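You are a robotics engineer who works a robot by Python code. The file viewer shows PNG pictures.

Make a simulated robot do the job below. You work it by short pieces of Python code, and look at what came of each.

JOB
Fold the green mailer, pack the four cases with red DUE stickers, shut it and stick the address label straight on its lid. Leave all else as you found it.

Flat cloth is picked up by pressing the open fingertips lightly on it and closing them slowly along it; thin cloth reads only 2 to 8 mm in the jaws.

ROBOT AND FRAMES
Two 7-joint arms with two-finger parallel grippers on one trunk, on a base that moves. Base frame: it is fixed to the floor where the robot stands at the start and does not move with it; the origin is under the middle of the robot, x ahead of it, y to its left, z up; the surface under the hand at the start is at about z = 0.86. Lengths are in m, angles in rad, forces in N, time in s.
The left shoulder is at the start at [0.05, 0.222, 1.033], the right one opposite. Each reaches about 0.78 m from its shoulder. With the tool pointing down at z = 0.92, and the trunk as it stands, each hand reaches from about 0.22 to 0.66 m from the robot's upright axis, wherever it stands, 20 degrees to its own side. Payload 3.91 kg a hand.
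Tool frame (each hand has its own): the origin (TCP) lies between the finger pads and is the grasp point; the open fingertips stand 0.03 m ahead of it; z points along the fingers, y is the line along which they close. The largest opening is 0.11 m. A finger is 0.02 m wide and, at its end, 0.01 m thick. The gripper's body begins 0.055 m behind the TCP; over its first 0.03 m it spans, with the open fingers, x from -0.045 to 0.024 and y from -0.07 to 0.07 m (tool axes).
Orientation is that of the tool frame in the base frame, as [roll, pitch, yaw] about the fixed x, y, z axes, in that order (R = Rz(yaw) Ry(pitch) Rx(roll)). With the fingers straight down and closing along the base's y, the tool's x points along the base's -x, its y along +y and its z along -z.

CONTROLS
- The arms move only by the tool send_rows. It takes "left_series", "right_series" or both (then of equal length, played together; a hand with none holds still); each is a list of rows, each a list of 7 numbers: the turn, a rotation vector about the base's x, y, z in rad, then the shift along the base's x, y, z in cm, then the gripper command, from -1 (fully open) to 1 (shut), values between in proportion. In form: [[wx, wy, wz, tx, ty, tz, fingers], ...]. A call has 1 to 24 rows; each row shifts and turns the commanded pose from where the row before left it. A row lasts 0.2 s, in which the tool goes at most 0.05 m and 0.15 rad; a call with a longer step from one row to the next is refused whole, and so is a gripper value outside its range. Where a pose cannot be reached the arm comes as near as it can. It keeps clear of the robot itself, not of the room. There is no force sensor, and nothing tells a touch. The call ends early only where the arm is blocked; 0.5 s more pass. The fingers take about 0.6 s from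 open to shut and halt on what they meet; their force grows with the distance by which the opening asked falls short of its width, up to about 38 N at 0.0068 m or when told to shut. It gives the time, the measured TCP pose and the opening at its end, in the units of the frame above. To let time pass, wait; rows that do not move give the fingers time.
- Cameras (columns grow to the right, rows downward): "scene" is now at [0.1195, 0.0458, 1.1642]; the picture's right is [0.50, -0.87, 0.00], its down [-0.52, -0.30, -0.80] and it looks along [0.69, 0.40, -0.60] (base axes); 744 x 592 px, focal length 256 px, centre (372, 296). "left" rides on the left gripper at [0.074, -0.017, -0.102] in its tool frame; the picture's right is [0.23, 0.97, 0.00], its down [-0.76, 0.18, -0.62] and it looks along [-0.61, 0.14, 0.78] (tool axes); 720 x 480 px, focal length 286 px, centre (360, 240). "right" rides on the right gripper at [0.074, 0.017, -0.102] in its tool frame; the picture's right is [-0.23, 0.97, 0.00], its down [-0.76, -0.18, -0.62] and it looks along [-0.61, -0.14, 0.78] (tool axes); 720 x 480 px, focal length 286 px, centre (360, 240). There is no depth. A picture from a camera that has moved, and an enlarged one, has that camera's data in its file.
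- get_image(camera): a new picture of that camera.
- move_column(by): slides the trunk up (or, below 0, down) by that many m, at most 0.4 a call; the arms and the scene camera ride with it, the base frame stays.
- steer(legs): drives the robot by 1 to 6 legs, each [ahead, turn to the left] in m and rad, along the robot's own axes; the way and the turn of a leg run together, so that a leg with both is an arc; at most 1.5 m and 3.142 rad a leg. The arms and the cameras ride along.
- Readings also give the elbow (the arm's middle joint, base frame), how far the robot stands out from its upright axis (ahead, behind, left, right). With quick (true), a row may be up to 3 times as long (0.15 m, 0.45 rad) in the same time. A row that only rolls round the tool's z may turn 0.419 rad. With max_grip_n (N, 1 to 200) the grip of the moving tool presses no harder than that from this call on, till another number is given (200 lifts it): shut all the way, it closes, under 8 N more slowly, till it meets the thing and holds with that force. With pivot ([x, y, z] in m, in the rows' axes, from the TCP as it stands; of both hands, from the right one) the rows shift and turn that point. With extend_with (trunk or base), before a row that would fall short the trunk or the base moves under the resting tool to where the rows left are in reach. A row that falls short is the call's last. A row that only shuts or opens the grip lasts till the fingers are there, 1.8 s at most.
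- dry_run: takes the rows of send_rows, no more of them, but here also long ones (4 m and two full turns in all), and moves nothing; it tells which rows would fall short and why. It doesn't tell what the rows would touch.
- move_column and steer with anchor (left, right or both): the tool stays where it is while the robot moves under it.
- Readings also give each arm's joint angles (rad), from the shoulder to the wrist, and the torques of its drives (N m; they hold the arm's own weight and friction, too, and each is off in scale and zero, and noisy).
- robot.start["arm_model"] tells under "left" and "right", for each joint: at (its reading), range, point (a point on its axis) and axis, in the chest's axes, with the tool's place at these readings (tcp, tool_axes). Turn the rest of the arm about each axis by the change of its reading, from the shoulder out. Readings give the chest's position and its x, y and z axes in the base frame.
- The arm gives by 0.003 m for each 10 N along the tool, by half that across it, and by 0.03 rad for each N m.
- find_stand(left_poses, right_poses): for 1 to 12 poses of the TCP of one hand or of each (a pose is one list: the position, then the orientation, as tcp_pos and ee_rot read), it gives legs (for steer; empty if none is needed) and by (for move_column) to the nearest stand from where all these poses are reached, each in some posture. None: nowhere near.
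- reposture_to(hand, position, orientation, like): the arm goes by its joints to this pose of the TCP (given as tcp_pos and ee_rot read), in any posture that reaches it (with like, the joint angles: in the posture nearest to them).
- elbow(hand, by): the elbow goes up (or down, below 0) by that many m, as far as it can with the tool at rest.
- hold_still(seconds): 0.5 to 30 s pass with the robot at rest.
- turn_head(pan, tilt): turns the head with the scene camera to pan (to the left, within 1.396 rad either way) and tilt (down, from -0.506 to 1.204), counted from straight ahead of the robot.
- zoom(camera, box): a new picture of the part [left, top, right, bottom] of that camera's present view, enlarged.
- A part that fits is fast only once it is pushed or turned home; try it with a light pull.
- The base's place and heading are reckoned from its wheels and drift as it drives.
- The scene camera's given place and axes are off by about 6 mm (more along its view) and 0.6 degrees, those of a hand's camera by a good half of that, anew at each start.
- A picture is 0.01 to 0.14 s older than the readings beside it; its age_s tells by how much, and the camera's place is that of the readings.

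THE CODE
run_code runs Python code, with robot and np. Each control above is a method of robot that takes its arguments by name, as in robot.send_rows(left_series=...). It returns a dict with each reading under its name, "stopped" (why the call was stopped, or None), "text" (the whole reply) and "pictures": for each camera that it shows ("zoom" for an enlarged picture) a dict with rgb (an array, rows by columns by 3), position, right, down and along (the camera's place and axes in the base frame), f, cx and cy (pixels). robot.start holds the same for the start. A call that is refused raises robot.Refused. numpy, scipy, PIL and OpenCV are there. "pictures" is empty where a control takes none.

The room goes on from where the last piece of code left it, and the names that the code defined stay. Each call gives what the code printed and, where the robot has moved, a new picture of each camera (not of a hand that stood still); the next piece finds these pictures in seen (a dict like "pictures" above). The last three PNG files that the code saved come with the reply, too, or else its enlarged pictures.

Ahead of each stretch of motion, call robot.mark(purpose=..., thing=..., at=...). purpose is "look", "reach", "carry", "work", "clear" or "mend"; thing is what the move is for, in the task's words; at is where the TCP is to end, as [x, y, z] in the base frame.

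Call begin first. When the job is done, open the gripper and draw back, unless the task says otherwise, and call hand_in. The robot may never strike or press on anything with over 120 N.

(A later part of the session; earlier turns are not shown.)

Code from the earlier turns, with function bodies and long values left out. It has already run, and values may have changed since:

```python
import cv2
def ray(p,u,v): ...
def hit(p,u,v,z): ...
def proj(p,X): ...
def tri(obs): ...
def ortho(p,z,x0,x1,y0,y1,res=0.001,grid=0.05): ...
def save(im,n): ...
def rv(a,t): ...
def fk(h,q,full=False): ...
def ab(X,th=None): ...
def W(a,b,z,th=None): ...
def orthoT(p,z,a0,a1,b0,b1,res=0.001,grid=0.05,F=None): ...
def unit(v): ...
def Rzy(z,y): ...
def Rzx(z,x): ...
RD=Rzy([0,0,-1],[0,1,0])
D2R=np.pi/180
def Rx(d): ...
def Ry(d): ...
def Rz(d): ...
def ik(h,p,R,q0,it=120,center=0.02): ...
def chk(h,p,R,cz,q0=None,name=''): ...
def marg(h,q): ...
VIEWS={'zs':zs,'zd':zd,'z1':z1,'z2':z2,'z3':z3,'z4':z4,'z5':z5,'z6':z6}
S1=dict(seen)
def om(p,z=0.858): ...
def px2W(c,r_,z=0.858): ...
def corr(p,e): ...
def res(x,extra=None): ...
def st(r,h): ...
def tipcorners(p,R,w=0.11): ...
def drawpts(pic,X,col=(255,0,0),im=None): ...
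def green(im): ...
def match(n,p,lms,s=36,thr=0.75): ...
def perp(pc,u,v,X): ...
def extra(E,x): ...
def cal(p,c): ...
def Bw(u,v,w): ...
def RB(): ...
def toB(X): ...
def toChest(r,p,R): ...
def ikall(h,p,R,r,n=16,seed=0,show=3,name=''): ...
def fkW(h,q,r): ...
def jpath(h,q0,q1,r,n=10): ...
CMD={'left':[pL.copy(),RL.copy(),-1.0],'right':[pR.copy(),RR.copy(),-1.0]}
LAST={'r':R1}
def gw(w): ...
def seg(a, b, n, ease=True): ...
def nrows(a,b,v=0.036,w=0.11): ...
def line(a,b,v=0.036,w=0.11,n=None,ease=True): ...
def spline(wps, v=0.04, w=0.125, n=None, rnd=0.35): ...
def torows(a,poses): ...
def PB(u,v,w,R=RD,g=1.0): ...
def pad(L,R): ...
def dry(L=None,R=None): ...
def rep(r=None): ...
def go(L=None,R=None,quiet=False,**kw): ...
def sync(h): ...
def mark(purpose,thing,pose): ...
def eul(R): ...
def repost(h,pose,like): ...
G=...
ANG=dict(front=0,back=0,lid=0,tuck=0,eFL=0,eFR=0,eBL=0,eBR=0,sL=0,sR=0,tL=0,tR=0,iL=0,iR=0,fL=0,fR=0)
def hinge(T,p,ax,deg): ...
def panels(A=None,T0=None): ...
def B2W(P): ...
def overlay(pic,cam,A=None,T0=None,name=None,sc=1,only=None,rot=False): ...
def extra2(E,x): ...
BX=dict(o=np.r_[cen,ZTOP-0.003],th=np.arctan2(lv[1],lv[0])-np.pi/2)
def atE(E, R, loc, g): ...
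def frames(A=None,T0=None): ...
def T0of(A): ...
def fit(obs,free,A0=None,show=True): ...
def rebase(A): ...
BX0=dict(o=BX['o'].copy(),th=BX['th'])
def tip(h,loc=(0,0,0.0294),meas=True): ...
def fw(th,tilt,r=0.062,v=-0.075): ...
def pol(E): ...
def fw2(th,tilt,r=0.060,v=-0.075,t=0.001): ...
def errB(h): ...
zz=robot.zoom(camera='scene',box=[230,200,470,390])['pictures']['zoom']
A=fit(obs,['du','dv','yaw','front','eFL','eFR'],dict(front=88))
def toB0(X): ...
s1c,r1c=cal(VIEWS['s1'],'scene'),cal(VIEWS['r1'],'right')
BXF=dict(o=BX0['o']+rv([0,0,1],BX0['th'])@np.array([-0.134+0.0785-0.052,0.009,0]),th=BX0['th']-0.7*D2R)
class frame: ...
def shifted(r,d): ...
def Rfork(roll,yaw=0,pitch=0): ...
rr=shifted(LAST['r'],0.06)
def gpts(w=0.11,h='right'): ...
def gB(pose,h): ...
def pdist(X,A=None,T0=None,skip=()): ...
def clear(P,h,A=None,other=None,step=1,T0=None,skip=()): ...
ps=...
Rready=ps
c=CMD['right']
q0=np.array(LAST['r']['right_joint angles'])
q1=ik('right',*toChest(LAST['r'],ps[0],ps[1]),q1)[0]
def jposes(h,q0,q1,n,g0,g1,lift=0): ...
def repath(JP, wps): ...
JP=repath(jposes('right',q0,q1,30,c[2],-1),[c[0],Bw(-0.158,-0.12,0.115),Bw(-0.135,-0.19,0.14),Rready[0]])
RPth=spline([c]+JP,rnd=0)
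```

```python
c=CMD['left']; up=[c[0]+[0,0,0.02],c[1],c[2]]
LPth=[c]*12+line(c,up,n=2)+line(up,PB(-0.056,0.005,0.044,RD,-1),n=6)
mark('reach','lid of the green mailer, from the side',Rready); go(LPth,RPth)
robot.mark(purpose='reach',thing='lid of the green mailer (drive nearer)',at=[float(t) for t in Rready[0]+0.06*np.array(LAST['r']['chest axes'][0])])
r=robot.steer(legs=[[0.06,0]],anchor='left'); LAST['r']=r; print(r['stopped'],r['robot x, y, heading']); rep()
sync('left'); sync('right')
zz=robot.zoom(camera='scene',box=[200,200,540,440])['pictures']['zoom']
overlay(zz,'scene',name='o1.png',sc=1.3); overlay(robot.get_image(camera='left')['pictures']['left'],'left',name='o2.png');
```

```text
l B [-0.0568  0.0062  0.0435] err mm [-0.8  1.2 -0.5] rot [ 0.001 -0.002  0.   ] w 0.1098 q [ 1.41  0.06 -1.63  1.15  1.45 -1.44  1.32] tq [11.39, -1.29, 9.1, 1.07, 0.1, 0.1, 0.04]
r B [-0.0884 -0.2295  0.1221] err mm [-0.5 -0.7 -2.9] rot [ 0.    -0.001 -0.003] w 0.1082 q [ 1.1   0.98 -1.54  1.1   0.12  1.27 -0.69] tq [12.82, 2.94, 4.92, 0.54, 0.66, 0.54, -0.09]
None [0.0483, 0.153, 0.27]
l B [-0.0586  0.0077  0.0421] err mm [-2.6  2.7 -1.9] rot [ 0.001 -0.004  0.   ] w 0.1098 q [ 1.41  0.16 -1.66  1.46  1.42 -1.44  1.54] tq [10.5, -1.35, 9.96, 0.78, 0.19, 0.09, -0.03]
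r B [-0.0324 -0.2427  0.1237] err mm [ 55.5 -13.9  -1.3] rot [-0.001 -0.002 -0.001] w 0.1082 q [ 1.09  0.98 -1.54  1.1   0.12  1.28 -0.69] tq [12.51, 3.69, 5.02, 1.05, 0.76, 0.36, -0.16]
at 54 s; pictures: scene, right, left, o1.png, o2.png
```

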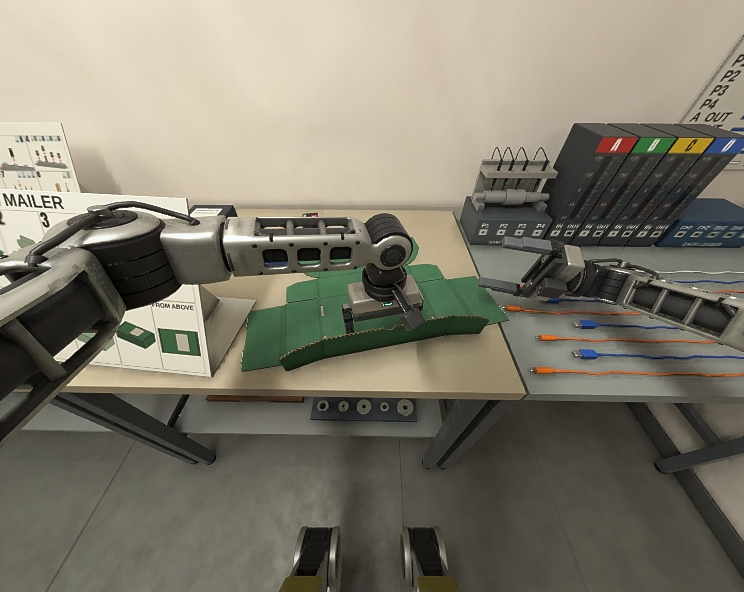

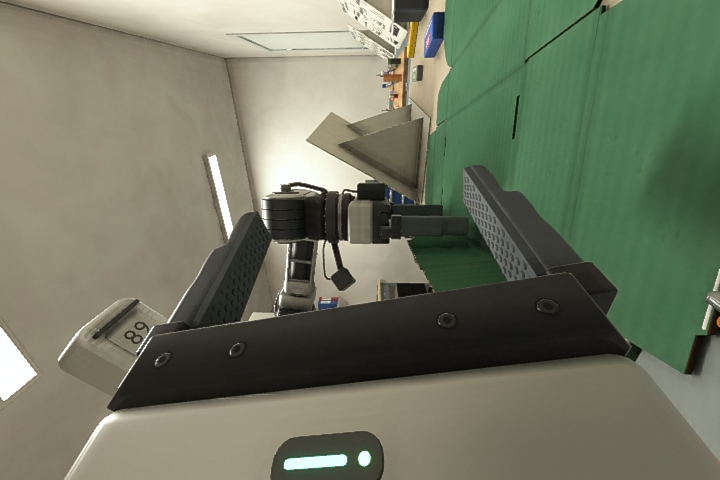

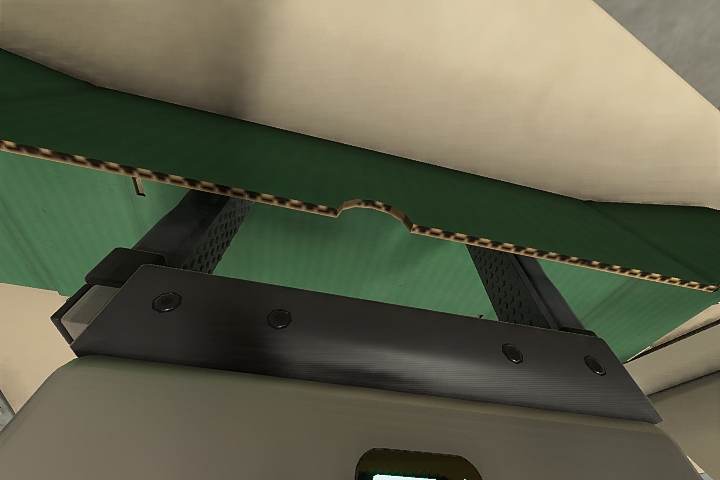

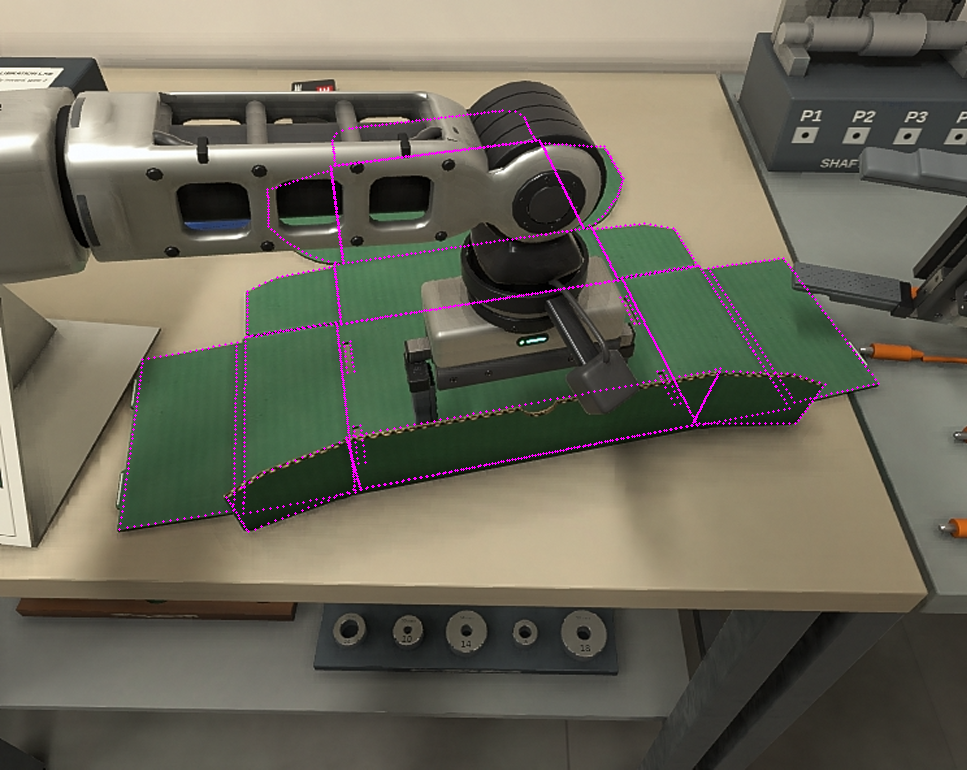

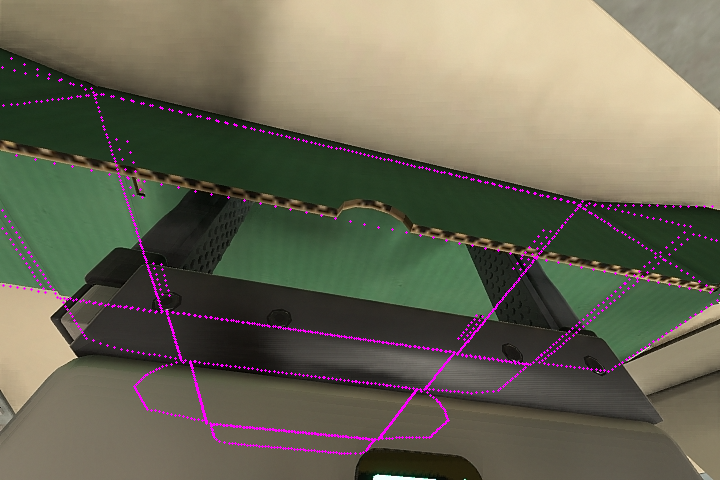

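```python
BXA=dict(o=BX['o'].copy(),th=BX['th'])
def Lat(F,u,v,w,R=RD,g=-1):
    with frame(F): return PB(u,v,w,R,g)
def mixF(s):
    k=min(1,s/0.6); k=k*k*(3-2*k)*0.5+0.5*k
    return dict(o=BXA['o']+(BXF['o']-BXA['o'])*s,th=BXA['th']+(BXF['th']-BXA['th'])*k)
P0=[PB(-0.061,0.005,0.036,RD,-1),PB(-0.062,0.005,0.0295,RD,-1)]
mark('carry','green mailer to the table edge',Lat(BXF,-0.062,0.005,0.03)); go(L=P0)
print(errB('left'))
if errB('left')[2]>0.0012:
    P=[Lat(mixF(s),-0.062,0.005,0.0298) for s in (0.03,0.1,0.19,0.29,0.4,0.52,0.64,0.76,0.86,0.94,1)]
    go(L=P); BX.update(dict(o=BXF['o'].copy(),th=BXF['th'])); rep()
    zz=robot.zoom(camera='scene',box=[200,220,540,460])['pictures']['zoom']
    overlay(zz,'scene',name='o1.png',sc=1.3)
```

```text
l B [-0.0623  0.0034  0.0331] err mm [-0.3 -1.6  3.6] rot [ 0.001 -0.004  0.   ] w 0.1098 q [ 1.39  0.14 -1.67  1.45  1.4  -1.43  1.55] tq [8.49, -1.57, 7.21, 0.83, 0.23, 0.29, -0.06]
r B [-0.0324 -0.2426  0.124 ] err mm [0.  0.1 0.3] rot [0. 0. 0.] w 0.1082 q [ 1.09  0.98 -1.54  1.1   0.12  1.28 -0.69] tq [11.96, 3.23, 5.18, 0.52, 0.75, 0.49, -0.16]
[-0.0003 -0.0016  0.0036]
l B [-0.1967  0.0533  0.0304] err mm [ 0.2 -1.1  0.6] rot [ 0.003  0.002 -0.005] w 0.1098 q [ 1.36  0.24 -1.74  2.02  1.29 -1.46  1.8 ] tq [7.21, -1.09, 7.45, 2.62, 0.88, 0.2, -0.03]
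r B [-0.0321 -0.2429  0.1235] err mm [ 0.4 -0.2 -0.2] rot [0. 0. 0.] w 0.1082 q [ 1.1   0.98 -1.54  1.1   0.12  1.27 -0.69] tq [12.4, 3.29, 5.22, 0.79, 0.77, 0.45, -0.09]
l B [-0.0615  0.004   0.0304] err mm [ 0.5 -1.   0.6] rot [ 0.003  0.003 -0.005] w 0.1098 q [ 1.36  0.24 -1.74  2.02  1.29 -1.46  1.8 ] tq [7.21, -1.09, 7.45, 2.62, 0.88, 0.2, -0.03]
r B [ 0.1676 -0.2457  0.1235] err mm [ 0.4 -0.1 -0.2] rot [0. 0. 0.] w 0.1082 q [ 1.1   0.98 -1.54  1.1   0.12  1.27 -0.69] tq [12.4, 3.29, 5.22, 0.79, 0.77, 0.45, -0.09]
at 58 s; pictures: scene, left, o1.png
```

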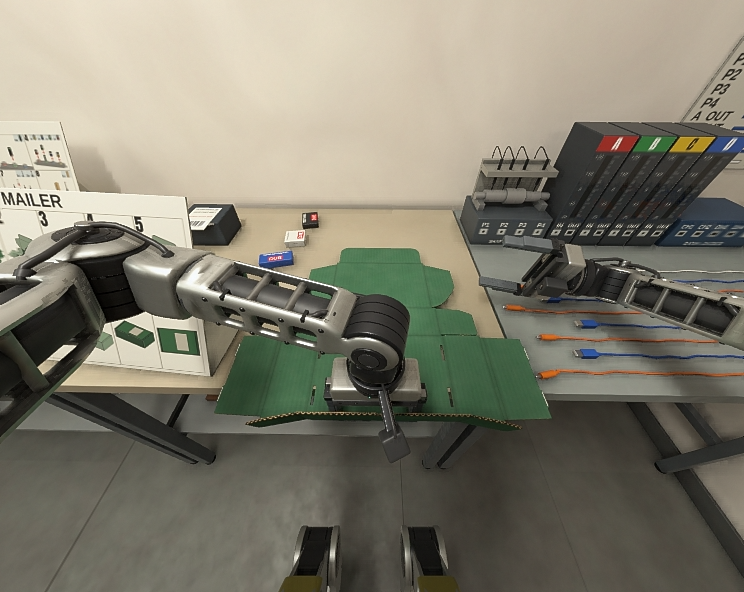

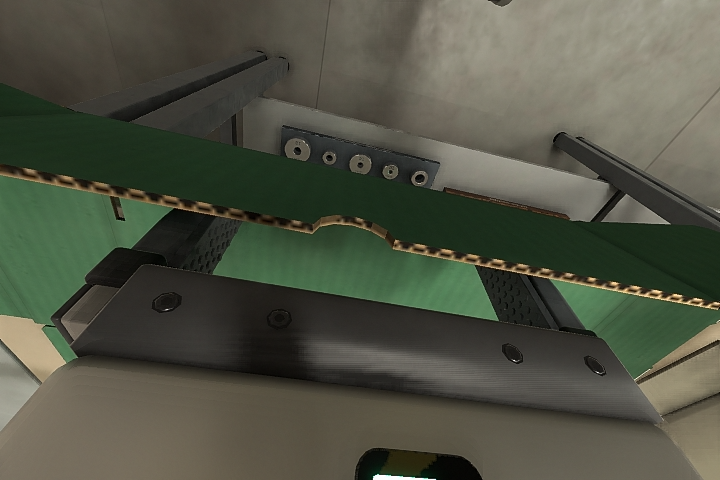

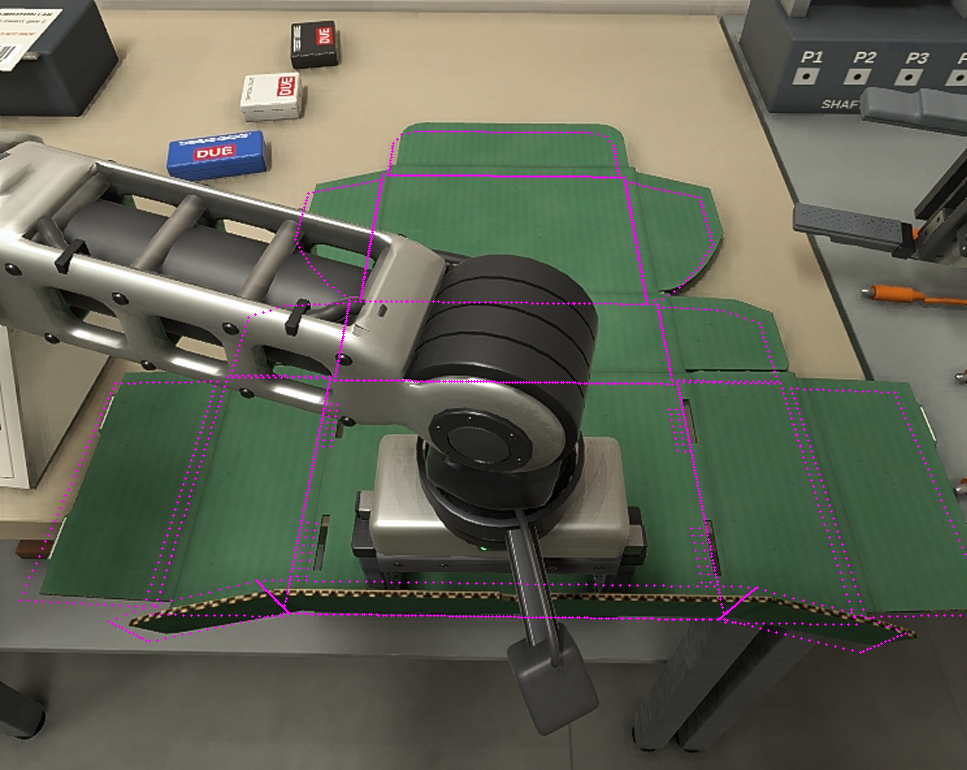

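```python
def sc(L,k): return [(n,l,(uv[0]/k,uv[1]/k)) for n,l,uv in L]
pr=robot.get_image(camera='right')['pictures']['right']
obs=[(zz,'scene',sc([('iL',(-.0735,.2745),(42,594)),('iL',(.0735,.2745),(124,373)),('iR',(.0735,-.2745),(909,382)),('fR',(.279,-.176),(710,188)),('lid',(.3065,-.112),(633,167)),('base',(-.026,.117),(326,515)),('base',(-.058,.117),(320,570)),('base',(.058,-.117),(686,400)),('base',(.026,-.117),(695,442)),('base',(-.026,-.117),(710,521)),('base',(-.058,-.117),(717,573)),('eBR',(.135,-.195),(771,311)),('fL',(.279,.176),(316,184))],1.3))]
A=fit(obs,['du','dv','yaw','pitch','dw','back','sL'])
overlay(zz,'scene',A,T0of(A),name='o1.png',sc=1.3); overlay(pr,'right',A,T0of(A),name='o2.png',sc=1.5);
```

```text
{'du': 4.5, 'dv': -8.9, 'yaw': 0.1, 'pitch': 4.1, 'dw': 1.9, 'back': -4.0, 'sL': -0.0} res mm [0.9 1.1 0.8 0.9 0.7 0.9 0.8 1.1 0.6 1.  1.4 0.9 0.4]
at 58 s; pictures: o1.png, o2.png
```

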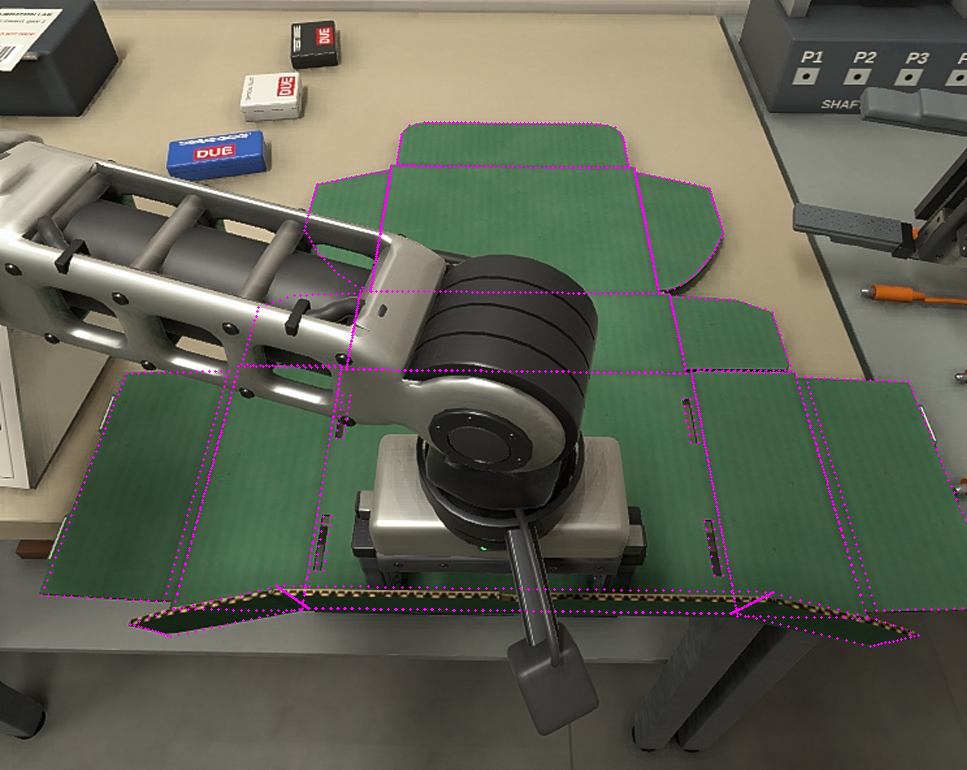

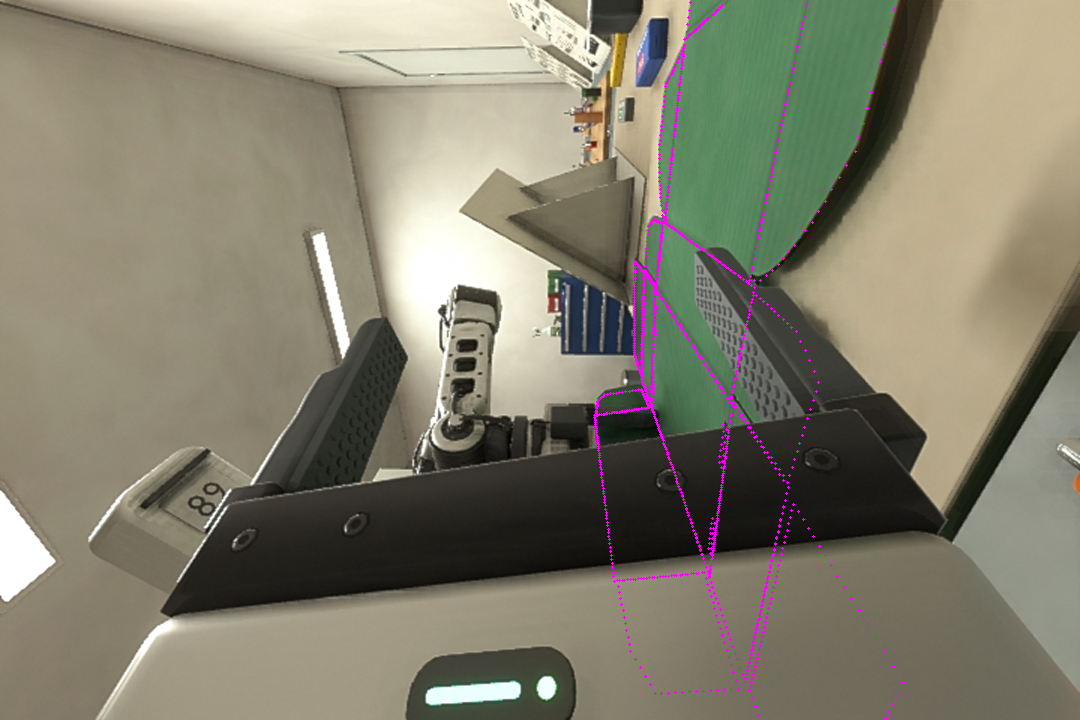

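```python
c=CMD['left']; tg=[c[0]+RB()@np.array([0,0.008,-0.007]),c[1],c[2]]
mark('work','tip the green mailer so its lid lifts',tg)
go(L=[[c[0]+RB()@np.array(d),c[1],c[2]] for d in([0,0.004,-0.0005],[0,0.008,-0.002],[0,0.008,-0.0045],[0,0.008,-0.007])])
zz=robot.zoom(camera='scene',box=[200,220,540,460])['pictures']['zoom']
pr=robot.get_image(camera='right')['pictures']['right']
A2=dict(A,dv=-1,pitch=20,dw=10,back=-8)
overlay(zz,'scene',A2,T0of(A2),name='o1.png',sc=1.3); overlay(pr,'right',A2,T0of(A2),name='o2.png',sc=1.5);
```

```text
l B [-0.0623  0.0112  0.0245] err mm [-0.3 -1.8  1.7] rot [-0.001  0.007 -0.008] w 0.1096 q [ 1.35  0.27 -1.76  2.04  1.28 -1.45  1.78] tq [7.7, -0.11, 7.25, 2.27, 0.32, -0.08, 0.04]
r B [ 0.1675 -0.2457  0.1236] err mm [ 0.3 -0.2 -0.1] rot [0. 0. 0.] w 0.1082 q [ 1.1   0.98 -1.54  1.1   0.12  1.27 -0.69] tq [12.51, 3.33, 5.06, 0.78, 0.77, 0.44, -0.14]
at 59 s; pictures: scene, left, o1.png, o2.png
```

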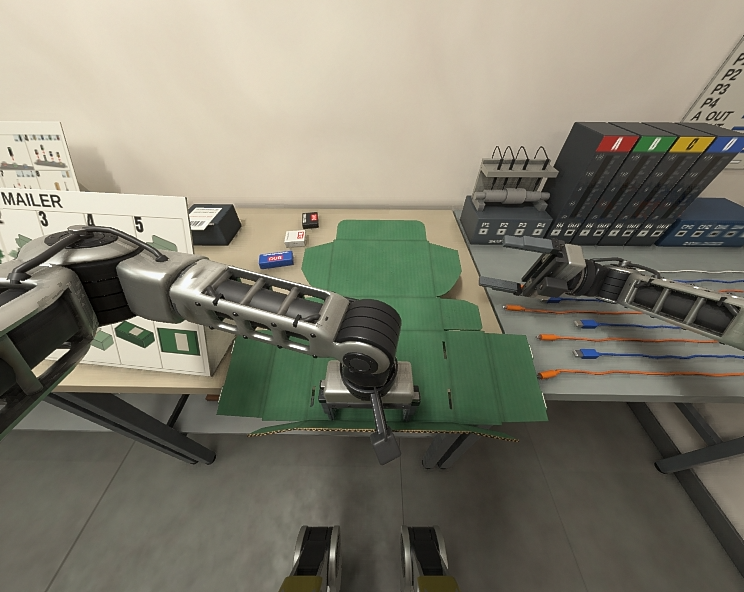

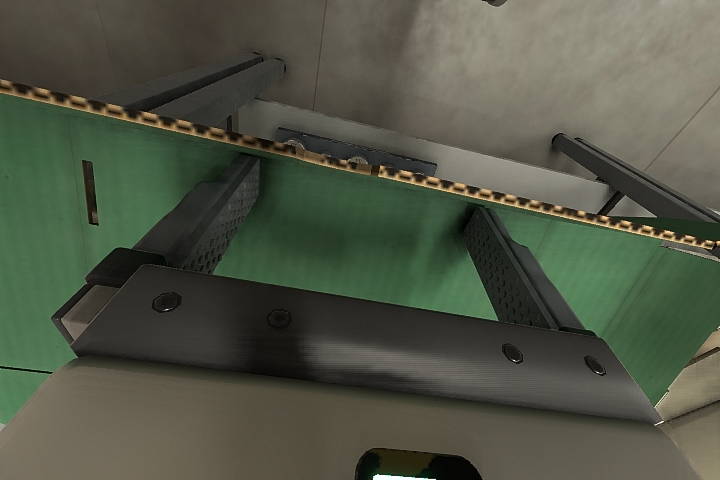

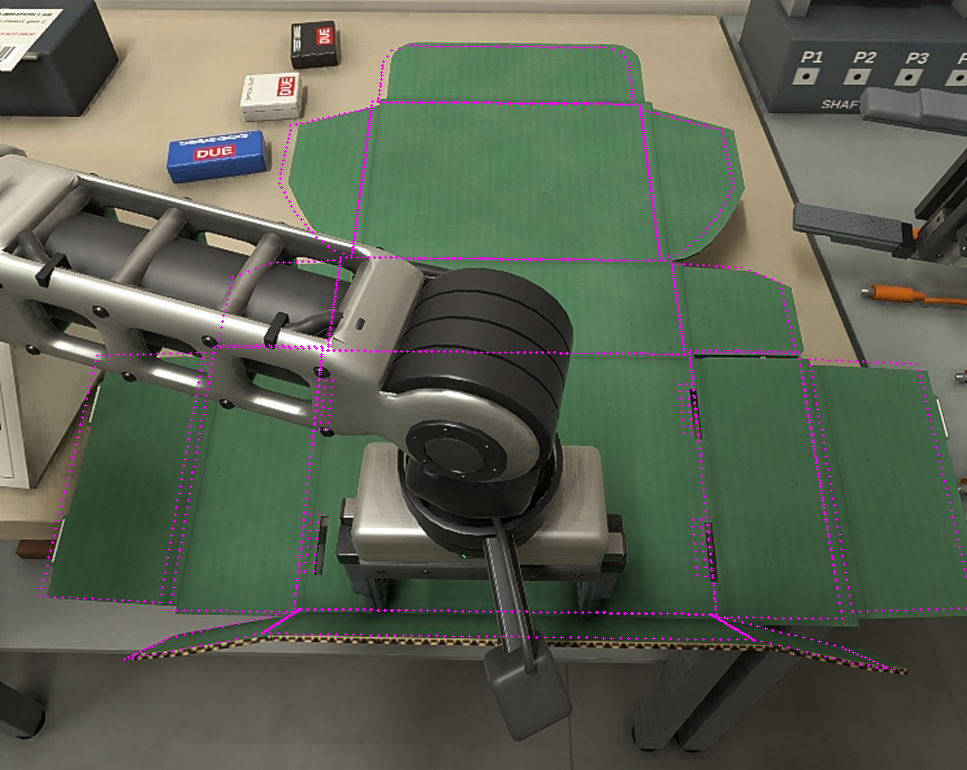

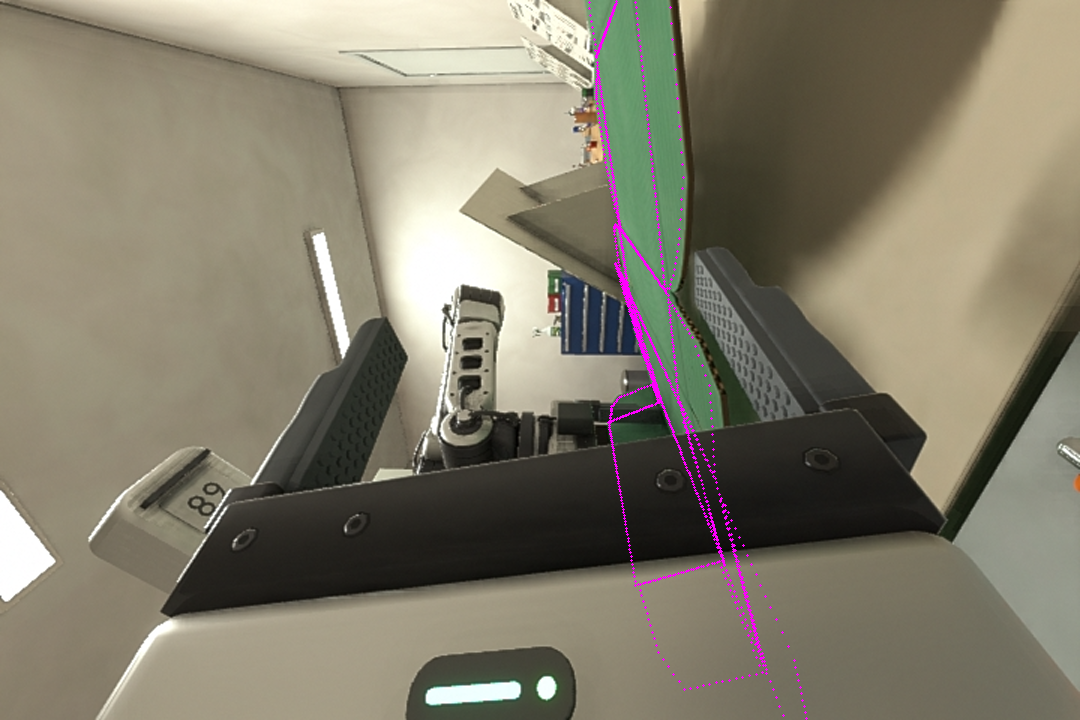

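```python
obs=[(zz,'scene',sc([('iL',(-.0735,.2745),(47,596)),('iR',(.0735,-.2745),(928,371)),('fR',(.279,-.176),(734,130)),('lid',(.3065,-.112),(651,102)),('lid',(.3065,.112),(380,100)),('base',(-.026,.117),(322,515)),('base',(-.058,.117),(318,573)),('base',(.058,-.117),(693,390)),('base',(.026,-.117),(700,438)),('base',(-.026,-.117),(709,523)),('base',(-.058,-.117),(715,581)),('eBR',(.135,-.195),(792,287)),('fL',(.279,.176),(299,122)),('fR',(.22,-.176),(745,190)),('sR',(-.08,-.1965),(858,626)),('sL',(-.08,.1965),(176,613))],1.3)),
(pr,'right',sc([('lid',(.154,-.112),(675,293))],1.5))]
A=fit(obs,['du','dv','yaw','pitch','dw','back','lid'],A2)
overlay(zz,'scene',A,T0of(A),name='o1.png',sc=1.3); overlay(pr,'right',A,T0of(A),name='o2.png',sc=1.5)
F=frames(A,T0of(A))
for n,l in(('base',(.0785,0,0)),('back',(.1525,-.112,0)),('lid',(.2,-.112,0)),('fR',(.2,-.165,0)),('lid',(.3065,0,0)),('eBR',(.147,-.17,0))): print(n,l,(F[n]@np.r_[l,1])[:3])
print('edge u at v=0', toB(BX0['o']+rv([0,0,1],BX0['th'])@np.array([-0.134,0,0])))
```

```text
{'du': 1.8, 'dv': -8.0, 'yaw': -0.3, 'pitch': 17.2, 'dw': 10.3, 'back': -6.0, 'lid': 4.1} res mm [0.7 0.5 0.6 0.3 1.6 1.6 0.1 0.7 0.8 0.5 0.2 2.  1.6 0.4 0.3 0.8 1.4]
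base (0.0785, 0, 0) [ 0.0767 -0.0084  0.0336]
back (0.1525, -0.112, 0) [ 0.1484 -0.1208  0.0479]
lid (0.2, -0.112, 0) [ 0.1944 -0.1211  0.0604]
fR (0.2, -0.165, 0) [ 0.1941 -0.1741  0.0604]
lid (0.3065, 0, 0) [ 0.2978 -0.0097  0.0885]
eBR (0.147, -0.17, 0) [ 0.1427 -0.1788  0.0468]
edge u at v=0 [-0.0264 -0.0093  0.    ]
at 59 s; pictures: o1.png, o2.png
```

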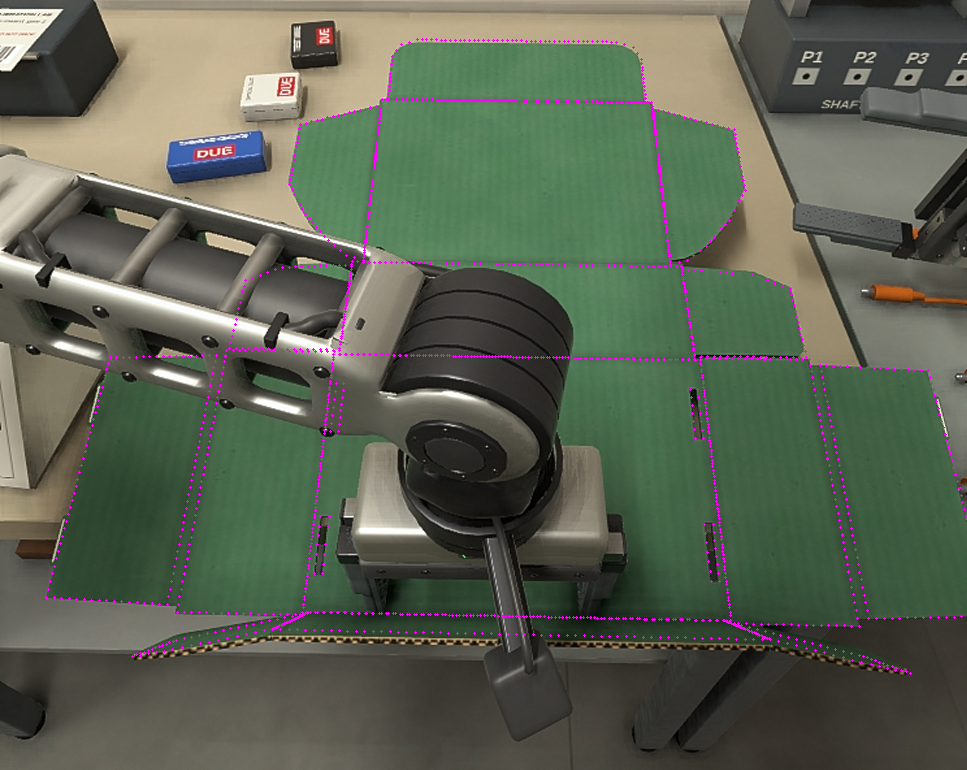

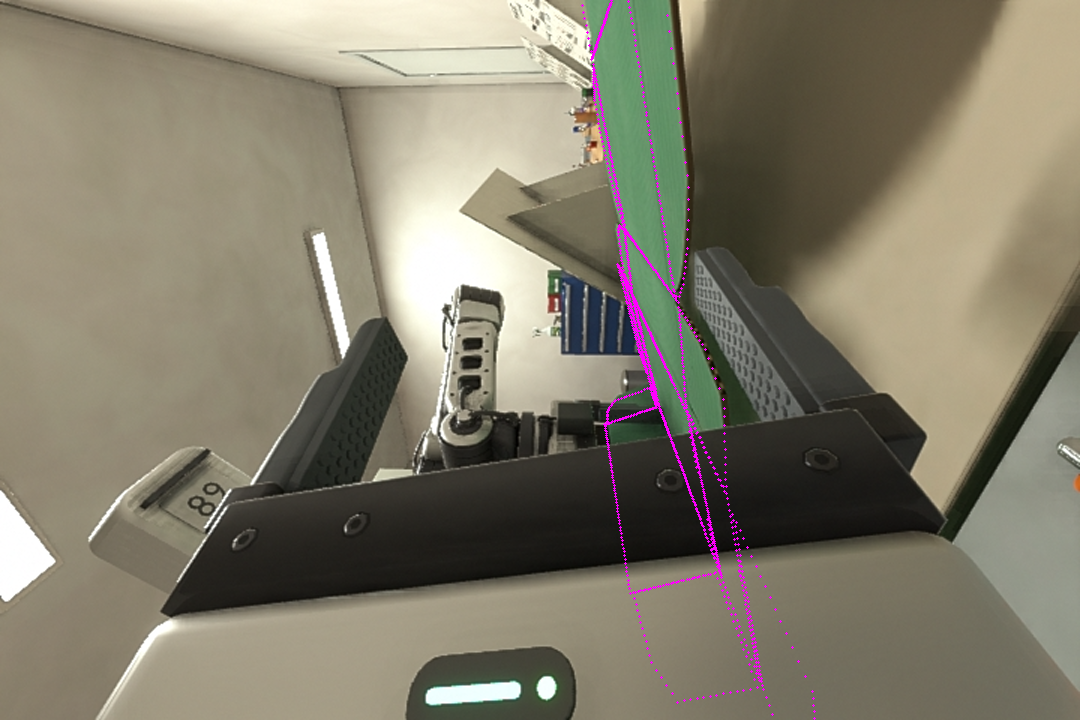

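```python
rebase(dict(du=2,dv=-8,yaw=-0.3)); AT=dict(A,du=0,dv=0,yaw=0)
c=CMD['right']
RP=spline([c,PB(0.178,-0.215,0.104,Rfork(15,8),-1),PB(0.186,-0.127,0.103,Rfork(15,2),-1)],v=0.025)+[PB(0.185,-0.127,0.109,Rfork(16,2),-1),PB(0.184,-0.127,0.114,Rfork(17,2),-1)]
clear(RP,'right',AT,T0=T0of(AT)); dry(R=RP)
mark('reach','lid of the green mailer, one finger under it',RP[-1]); go(R=RP)
pr=robot.get_image(camera='right')['pictures']['right']; overlay(pr,'right',AT,T0of(AT),name='o2.png',sc=1.3);
```

```text
0 [ 0.173 -0.225  0.113] minw 0.033 (0.025, 'fR', array([ 0.2  , -0.198,  0.063])) 
1 [ 0.178 -0.207  0.106] minw 0.027 (0.01, 'fR', array([ 0.205, -0.179,  0.057])) 
2 [ 0.181 -0.186  0.104] minw 0.025 (0.01, 'fR', array([ 0.188, -0.155,  0.049])) 
3 [ 0.183 -0.164  0.103] minw 0.025 (0.011, 'fR', array([ 0.207, -0.16 ,  0.053])) 
4 [ 0.184 -0.144  0.103] minw 0.025 (0.011, 'fR', array([ 0.191, -0.114,  0.048])) 
5 [ 0.186 -0.127  0.103] minw 0.025 (0.008, 'fR', array([ 0.216, -0.183,  0.075])) 
6 [ 0.185 -0.127  0.109] minw 0.032 (0.006, 'fR', array([ 0.208, -0.169,  0.058])) 
7 [ 0.184 -0.127  0.114] minw 0.037 (0.001, 'fR', array([ 0.208, -0.169,  0.064])) 
every row is in reach
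l B [-0.0646  0.019   0.0244] err mm [-0.5 -1.7  1.6] rot [ 0.002  0.007 -0.005] w 0.1095 q [ 1.35  0.27 -1.76  2.04  1.27 -1.45  1.78] tq [8.02, -0.61, 7.52, 1.66, 0.26, -0.09, 0.03]
r B [ 0.1861 -0.1256  0.1133] err mm [ 2.1  1.4 -0.7] rot [-0.001 -0.    -0.002] w 0.1082 q [ 1.15  0.72 -1.57  1.02  0.03  1.23 -0.73] tq [14.76, 1.36, 5.03, 0.79, 0.77, 0.48, -0.16]
at 61 s; pictures: scene, right, o2.png
```

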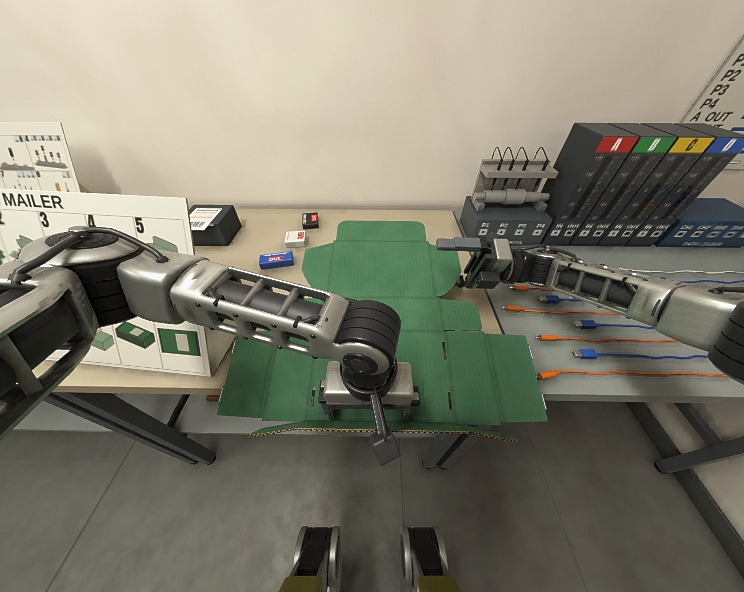

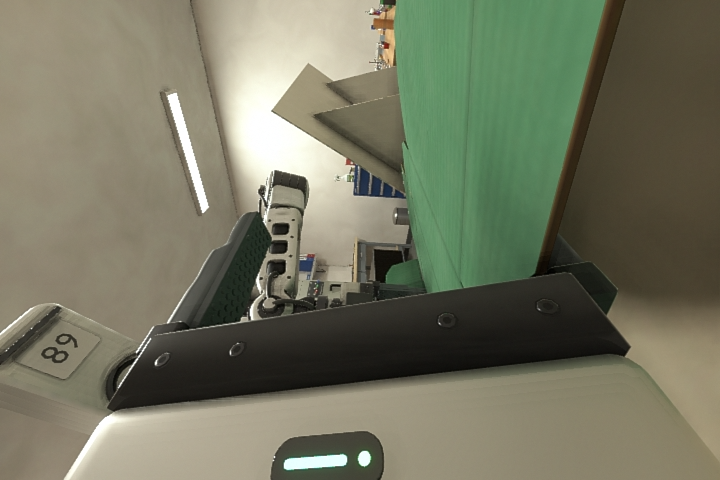

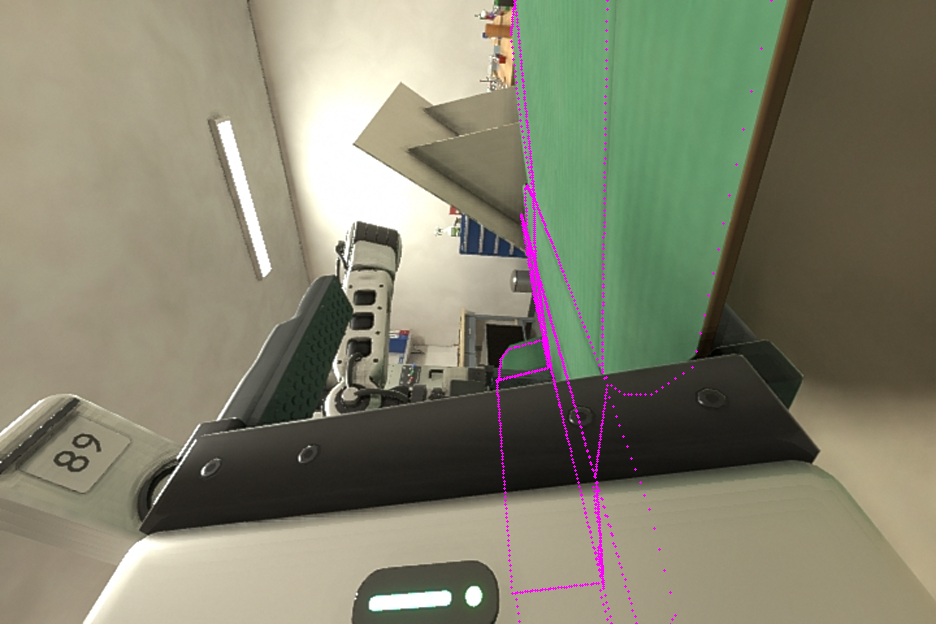

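```python
c=CMD['left']
Lh=PB(0.0,0.05,0.0245,RD,-1)
LP_=[PB(-0.063,0.021,0.033,RD,-1),PB(-0.052,0.026,0.046,RD,-1),PB(-0.03,0.036,0.054,RD,-1),PB(-0.008,0.047,0.054,RD,-1),PB(0,0.05,0.047,RD,-1),PB(0,0.05,0.041,RD,-1),PB(0,0.05,0.035,RD,-1),PB(0,0.05,0.03,RD,-1),Lh]
def forkpad(u,w,roll,wd,v=-0.127,yaw=0):
    R=Rfork(roll,yaw); return atE([u,v,w],R,(0,wd/2,0),gw(wd))
RP=[CMD['right']]*5+[forkpad(0.2,0.0625,r_,0.11,yaw=2) for r_ in(19,22,25,27)]
mark('work','press the base of the green mailer flat',Lh); go(LP_,RP)
zz=robot.zoom(camera='scene',box=[200,220,540,460])['pictures']['zoom']
pr=robot.get_image(camera='right')['pictures']['right']
A2=dict(back=25,lid=5)
overlay(zz,'scene',A2,name='o1.png',sc=1.3); overlay(pr,'right',A2,name='o2.png',sc=1.3);
```

```text
l B [0.0018 0.049  0.0337] err mm [ 1.8 -1.   9.2] rot [-0.001 -0.008  0.002] w 0.1095 q [ 1.39  0.38 -1.72  1.9   1.33 -1.42  1.54] tq [4.83, -0.72, 2.34, 1.01, 0.2, 0.79, -0.04]
r B [ 0.1731 -0.1264  0.1109] err mm [-1.9  0.6 -0.6] rot [-0.002  0.    -0.005] w 0.108 q [ 1.11  0.75 -1.52  1.07  0.    1.21 -0.9 ] tq [16.42, 1.99, 6.4, 1.73, 1.32, 0.78, -0.14]
at 63 s; pictures: scene, right, left, o1.png, o2.png
```

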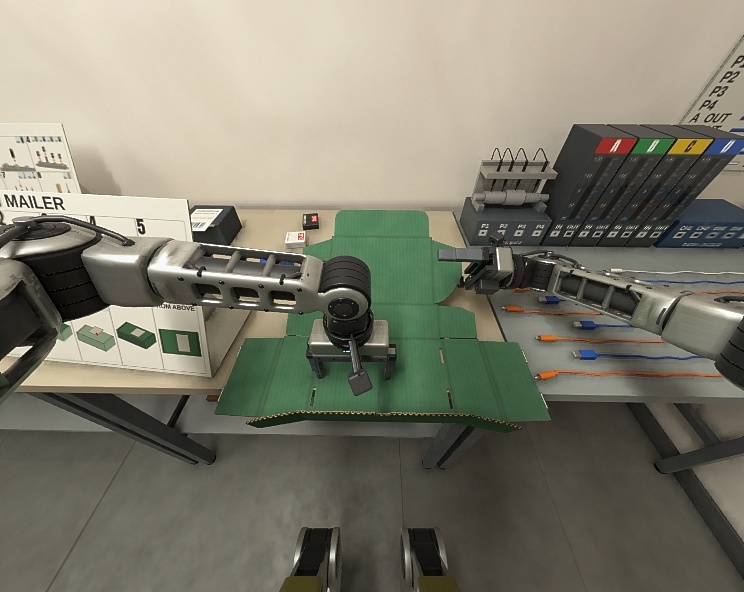

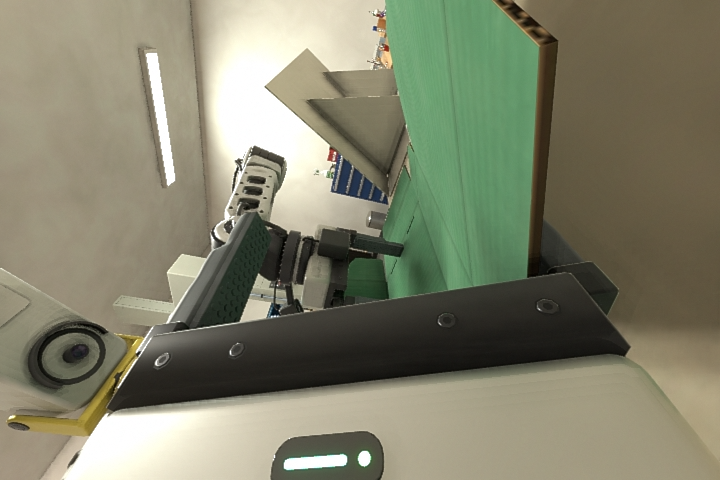

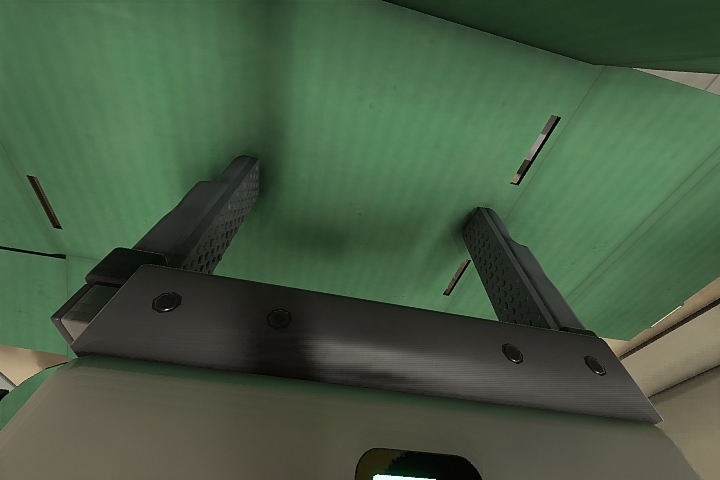

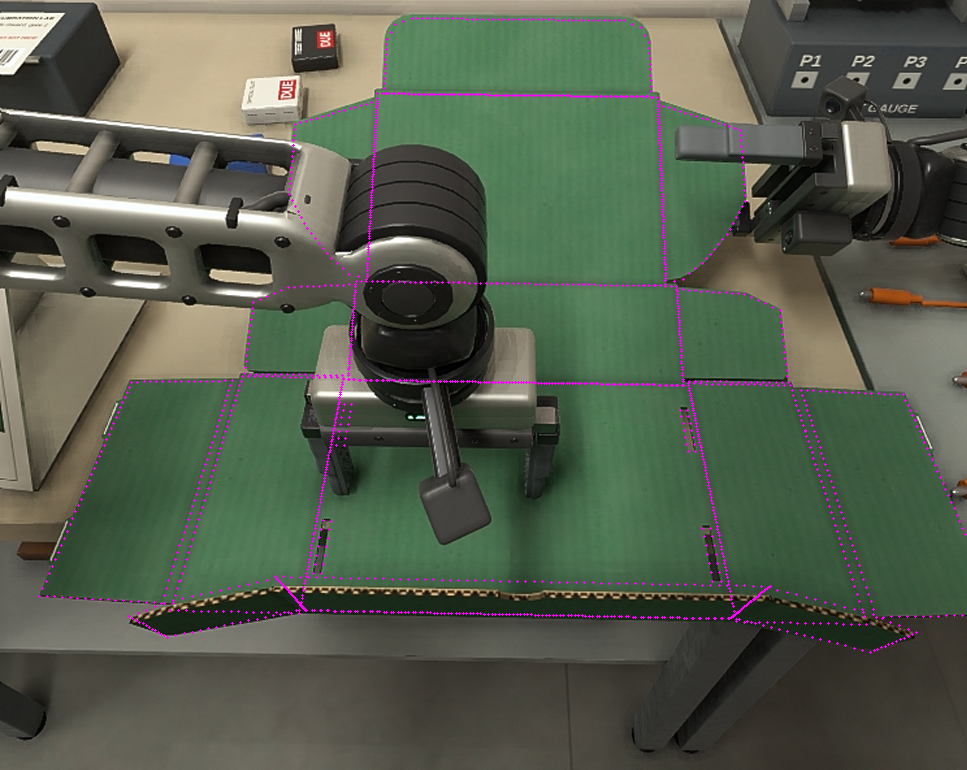

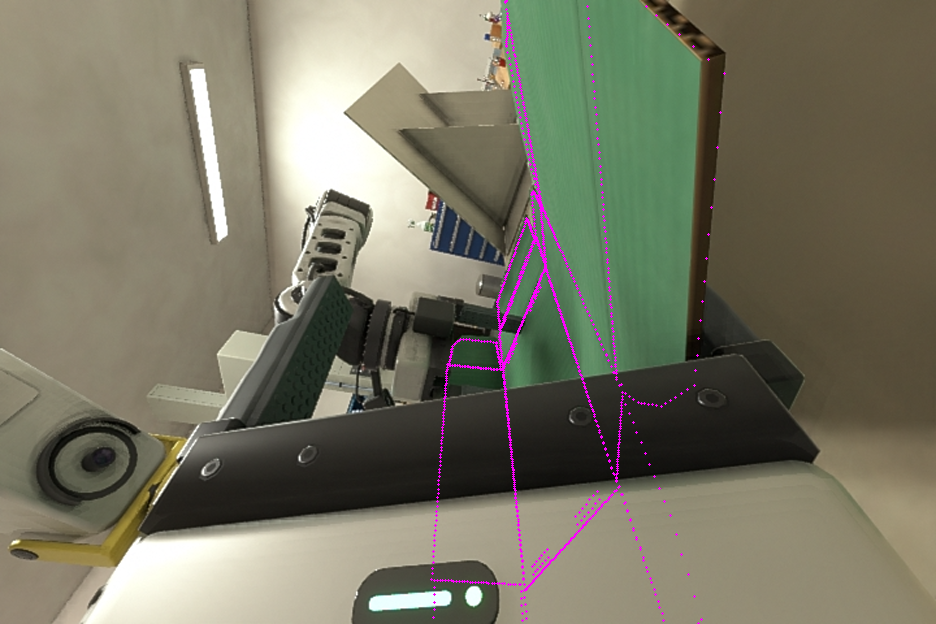

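```python
def frames(A=None,T0=None):
    a=dict(ANG); a.update(A or {}); g=G; t=0.0015; I=np.eye(4) if T0 is None else T0; d,H=g['d'],g['H']; F={'base':I}
    F['front']=hinge(I,[-d,0,t],[0,1,0],a['front']); F['back']=hinge(I,[d,0,t],[0,-1,0],a['back'])
    F['lid']=hinge(F['back'],[d+H,0,t],[0,-1,0],a['lid']); F['tuck']=hinge(F['lid'],[d+H+g['lid'],0,t],[0,-1,0],a['tuck'])
    for s,S in((1,'L'),(-1,'R')):
        F['eF'+S]=hinge(F['front'],[0,s*g['ev'],t],[s,0,0],a['eF'+S]); F['eB'+S]=hinge(F['back'],[0,s*g['ev'],t],[s,0,0],a['eB'+S])
        F['s'+S]=hinge(I,[0,s*g['sv'],t],[s,0,0],a['s'+S]); F['t'+S]=hinge(F['s'+S],[0,s*(g['sv']+g['sH']),t],[s,0,0],a['t'+S])
        F['i'+S]=hinge(F['t'+S],[0,s*(g['sv']+g['sH']+g['strip']),t],[s,0,0],a['i'+S]); F['f'+S]=hinge(F['lid'],[0,s*g['lv'],t],[s,0,0],a['f'+S])
    return F
FLAT=panels({k:0 for k in ANG})
def panels(A=None,T0=None):
    F=frames(A,T0); return {n:P@F['base' if n.startswith('slot') else n][:3,:3].T+F['base' if n.startswith('slot') else n][:3,3] for n,P in FLAT.items()}
pl=robot.get_image(camera='left')['pictures']['left']
obs=[(zz,'scene',sc([('iL',(-.0735,.2745),(41,595)),('iL',(.0735,.2745),(130,381)),('iR',(.0735,-.2745),(905,394)),('lid',(.3065,-.112),(659,94)),('lid',(.3065,.112),(376,90)),('base',(-.026,.117),(326,519)),('base',(-.058,.117),(320,572)),('base',(.058,-.117),(684,407)),('base',(.026,-.117),(693,452)),('base',(-.026,-.117),(707,526)),('base',(-.058,-.117),(717,581)),('eBR',(.135,-.195),(781,309)),('front',(-.1525,.011,.0015),(499,594)),('front',(-.1525,-.011,.0015),(543,595))],1.3)),
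(pl,'left',[('base',(.026,-.117),(31,176)),('base',(.058,-.117),(58,229)),('base',(-.058,.117),(556,116)),('base',(-.026,.117),(515,184)),('base',(.026,.117),(467,260)),('base',(.058,.117),(446,295))]),
(pr,'right',[('fR',(.279,-.176),(540,43))])]
A=fit(obs,['du','dv','yaw','back','lid','front'],dict(back=25,lid=5)); rebase(A)
def lidpose(th,be,wd=0,s=0.06,v=-0.127,dr=0):
    u=G['d']+(G['H']+dr)*np.cos(th*D2R)+s*np.cos(be*D2R); w=0.0015+(G['H']+dr)*np.sin(th*D2R)+s*np.sin(be*D2R)
    if wd>0.003: return atE([u,v,w],Rfork(be,2),(0,wd/2-0.0015,0),gw(wd))
    return PB(u,v,w,Rfork(be,2),1.0)
RP=[lidpose(t,t+5,wd) for t,wd in((29,0.09),(33,0.066),(37,0.042),(40,0.02),(42,0.006),(42,0))]+[lidpose(42,47)]*2
RP2=[lidpose(t,b,dr=-0.001) for t,b in((47,51),(54,57),(62,64),(70,71),(78,78),(86,84),(93,88),(99,91))]
clear(RP+RP2,'right',skip=('lid','fR','back','tuck','eBR','eBL','fL'),other=[CMD['left']],step=3); dry(R=RP+RP2)
mark('reach','lid of the green mailer',RP[-1]); go(R=RP)
mark('work','fold the back wall of the green mailer up',RP2[-1]); go(R=RP2)
zz=robot.zoom(camera='scene',box=[200,140,560,460])['pictures']['zoom']
A2=dict(back=99,lid=-8); overlay(zz,'scene',A2,name='o1.png',sc=1.3);
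```

```text
{'du': 1.2, 'dv': -0.4, 'yaw': 0.0, 'back': 27.4, 'lid': 2.8, 'front': 78.1} res mm [1.  1.4 1.8 0.5 0.9 0.9 1.2 0.7 2.  0.5 1.4 0.4 0.1 0.9 1.1 2.3 0.6 1.4 1.6 2.2 2.4]
0 [ 0.169 -0.127  0.107] minw 0.033 (0.086, 'sR', array([ 0.142, -0.18 ,  0.063])) hand 0.133
3 [ 0.172 -0.127  0.098] minw 0.028 (0.086, 'iR', array([ 0.136, -0.265,  0.062])) hand 0.151
6 [ 0.174 -0.127  0.095] minw 0.027 (0.086, 'sR', array([ 0.126, -0.18 ,  0.076])) hand 0.160
9 [ 0.154 -0.127  0.111] minw 0.049 (0.085, 'iR', array([ 0.127, -0.265,  0.069])) hand 0.142
12 [ 0.106 -0.127  0.132] minw 0.080 (0.083, 'iR', array([ 0.096, -0.265,  0.083])) hand 0.107
15 [ 0.066 -0.127  0.134] minw 0.081 (0.081, 'iR', array([ 0.067, -0.265,  0.084])) hand 0.086
every row is in reach
l B [0.0004 0.0491 0.0332] err mm [ 1.5 -1.2  8.7] rot [-0.001 -0.002 -0.002] w 0.1095 q [ 1.39  0.37 -1.72  1.9   1.33 -1.42  1.53] tq [5.48, -0.92, 2.95, 0.88, 0.32, 0.53, 0.19]
r B [ 0.1749 -0.1258  0.0952] err mm [0.5 1.2 0.3] rot [ 0.002  0.003 -0.003] w 0.0024 q [ 1.04  0.7  -1.44  0.98 -0.06  1.26 -1.25] tq [16.52, 1.46, 6.17, 1.65, 1.29, 0.62, -0.09]
l B [-0.002   0.0507  0.0329] err mm [-0.9  0.3  8.4] rot [-0.001 -0.002 -0.016] w 0.1095 q [ 1.39  0.37 -1.72  1.9   1.34 -1.42  1.52] tq [5.74, -0.33, 3.13, -0.33, -0.1, 0.51, 0.48]
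r B [ 0.0694 -0.1279  0.1352] err mm [ 3.4 -0.9  1.6] rot [-0.003 -0.011 -0.008] w 0.0024 q [ 0.86  1.06 -1.27  1.64 -0.12  1.   -1.98] tq [10.83, 2.68, 5.35, 4.62, 0.98, 1.63, 0.21]
at 67 s; pictures: scene, right, o1.png
```

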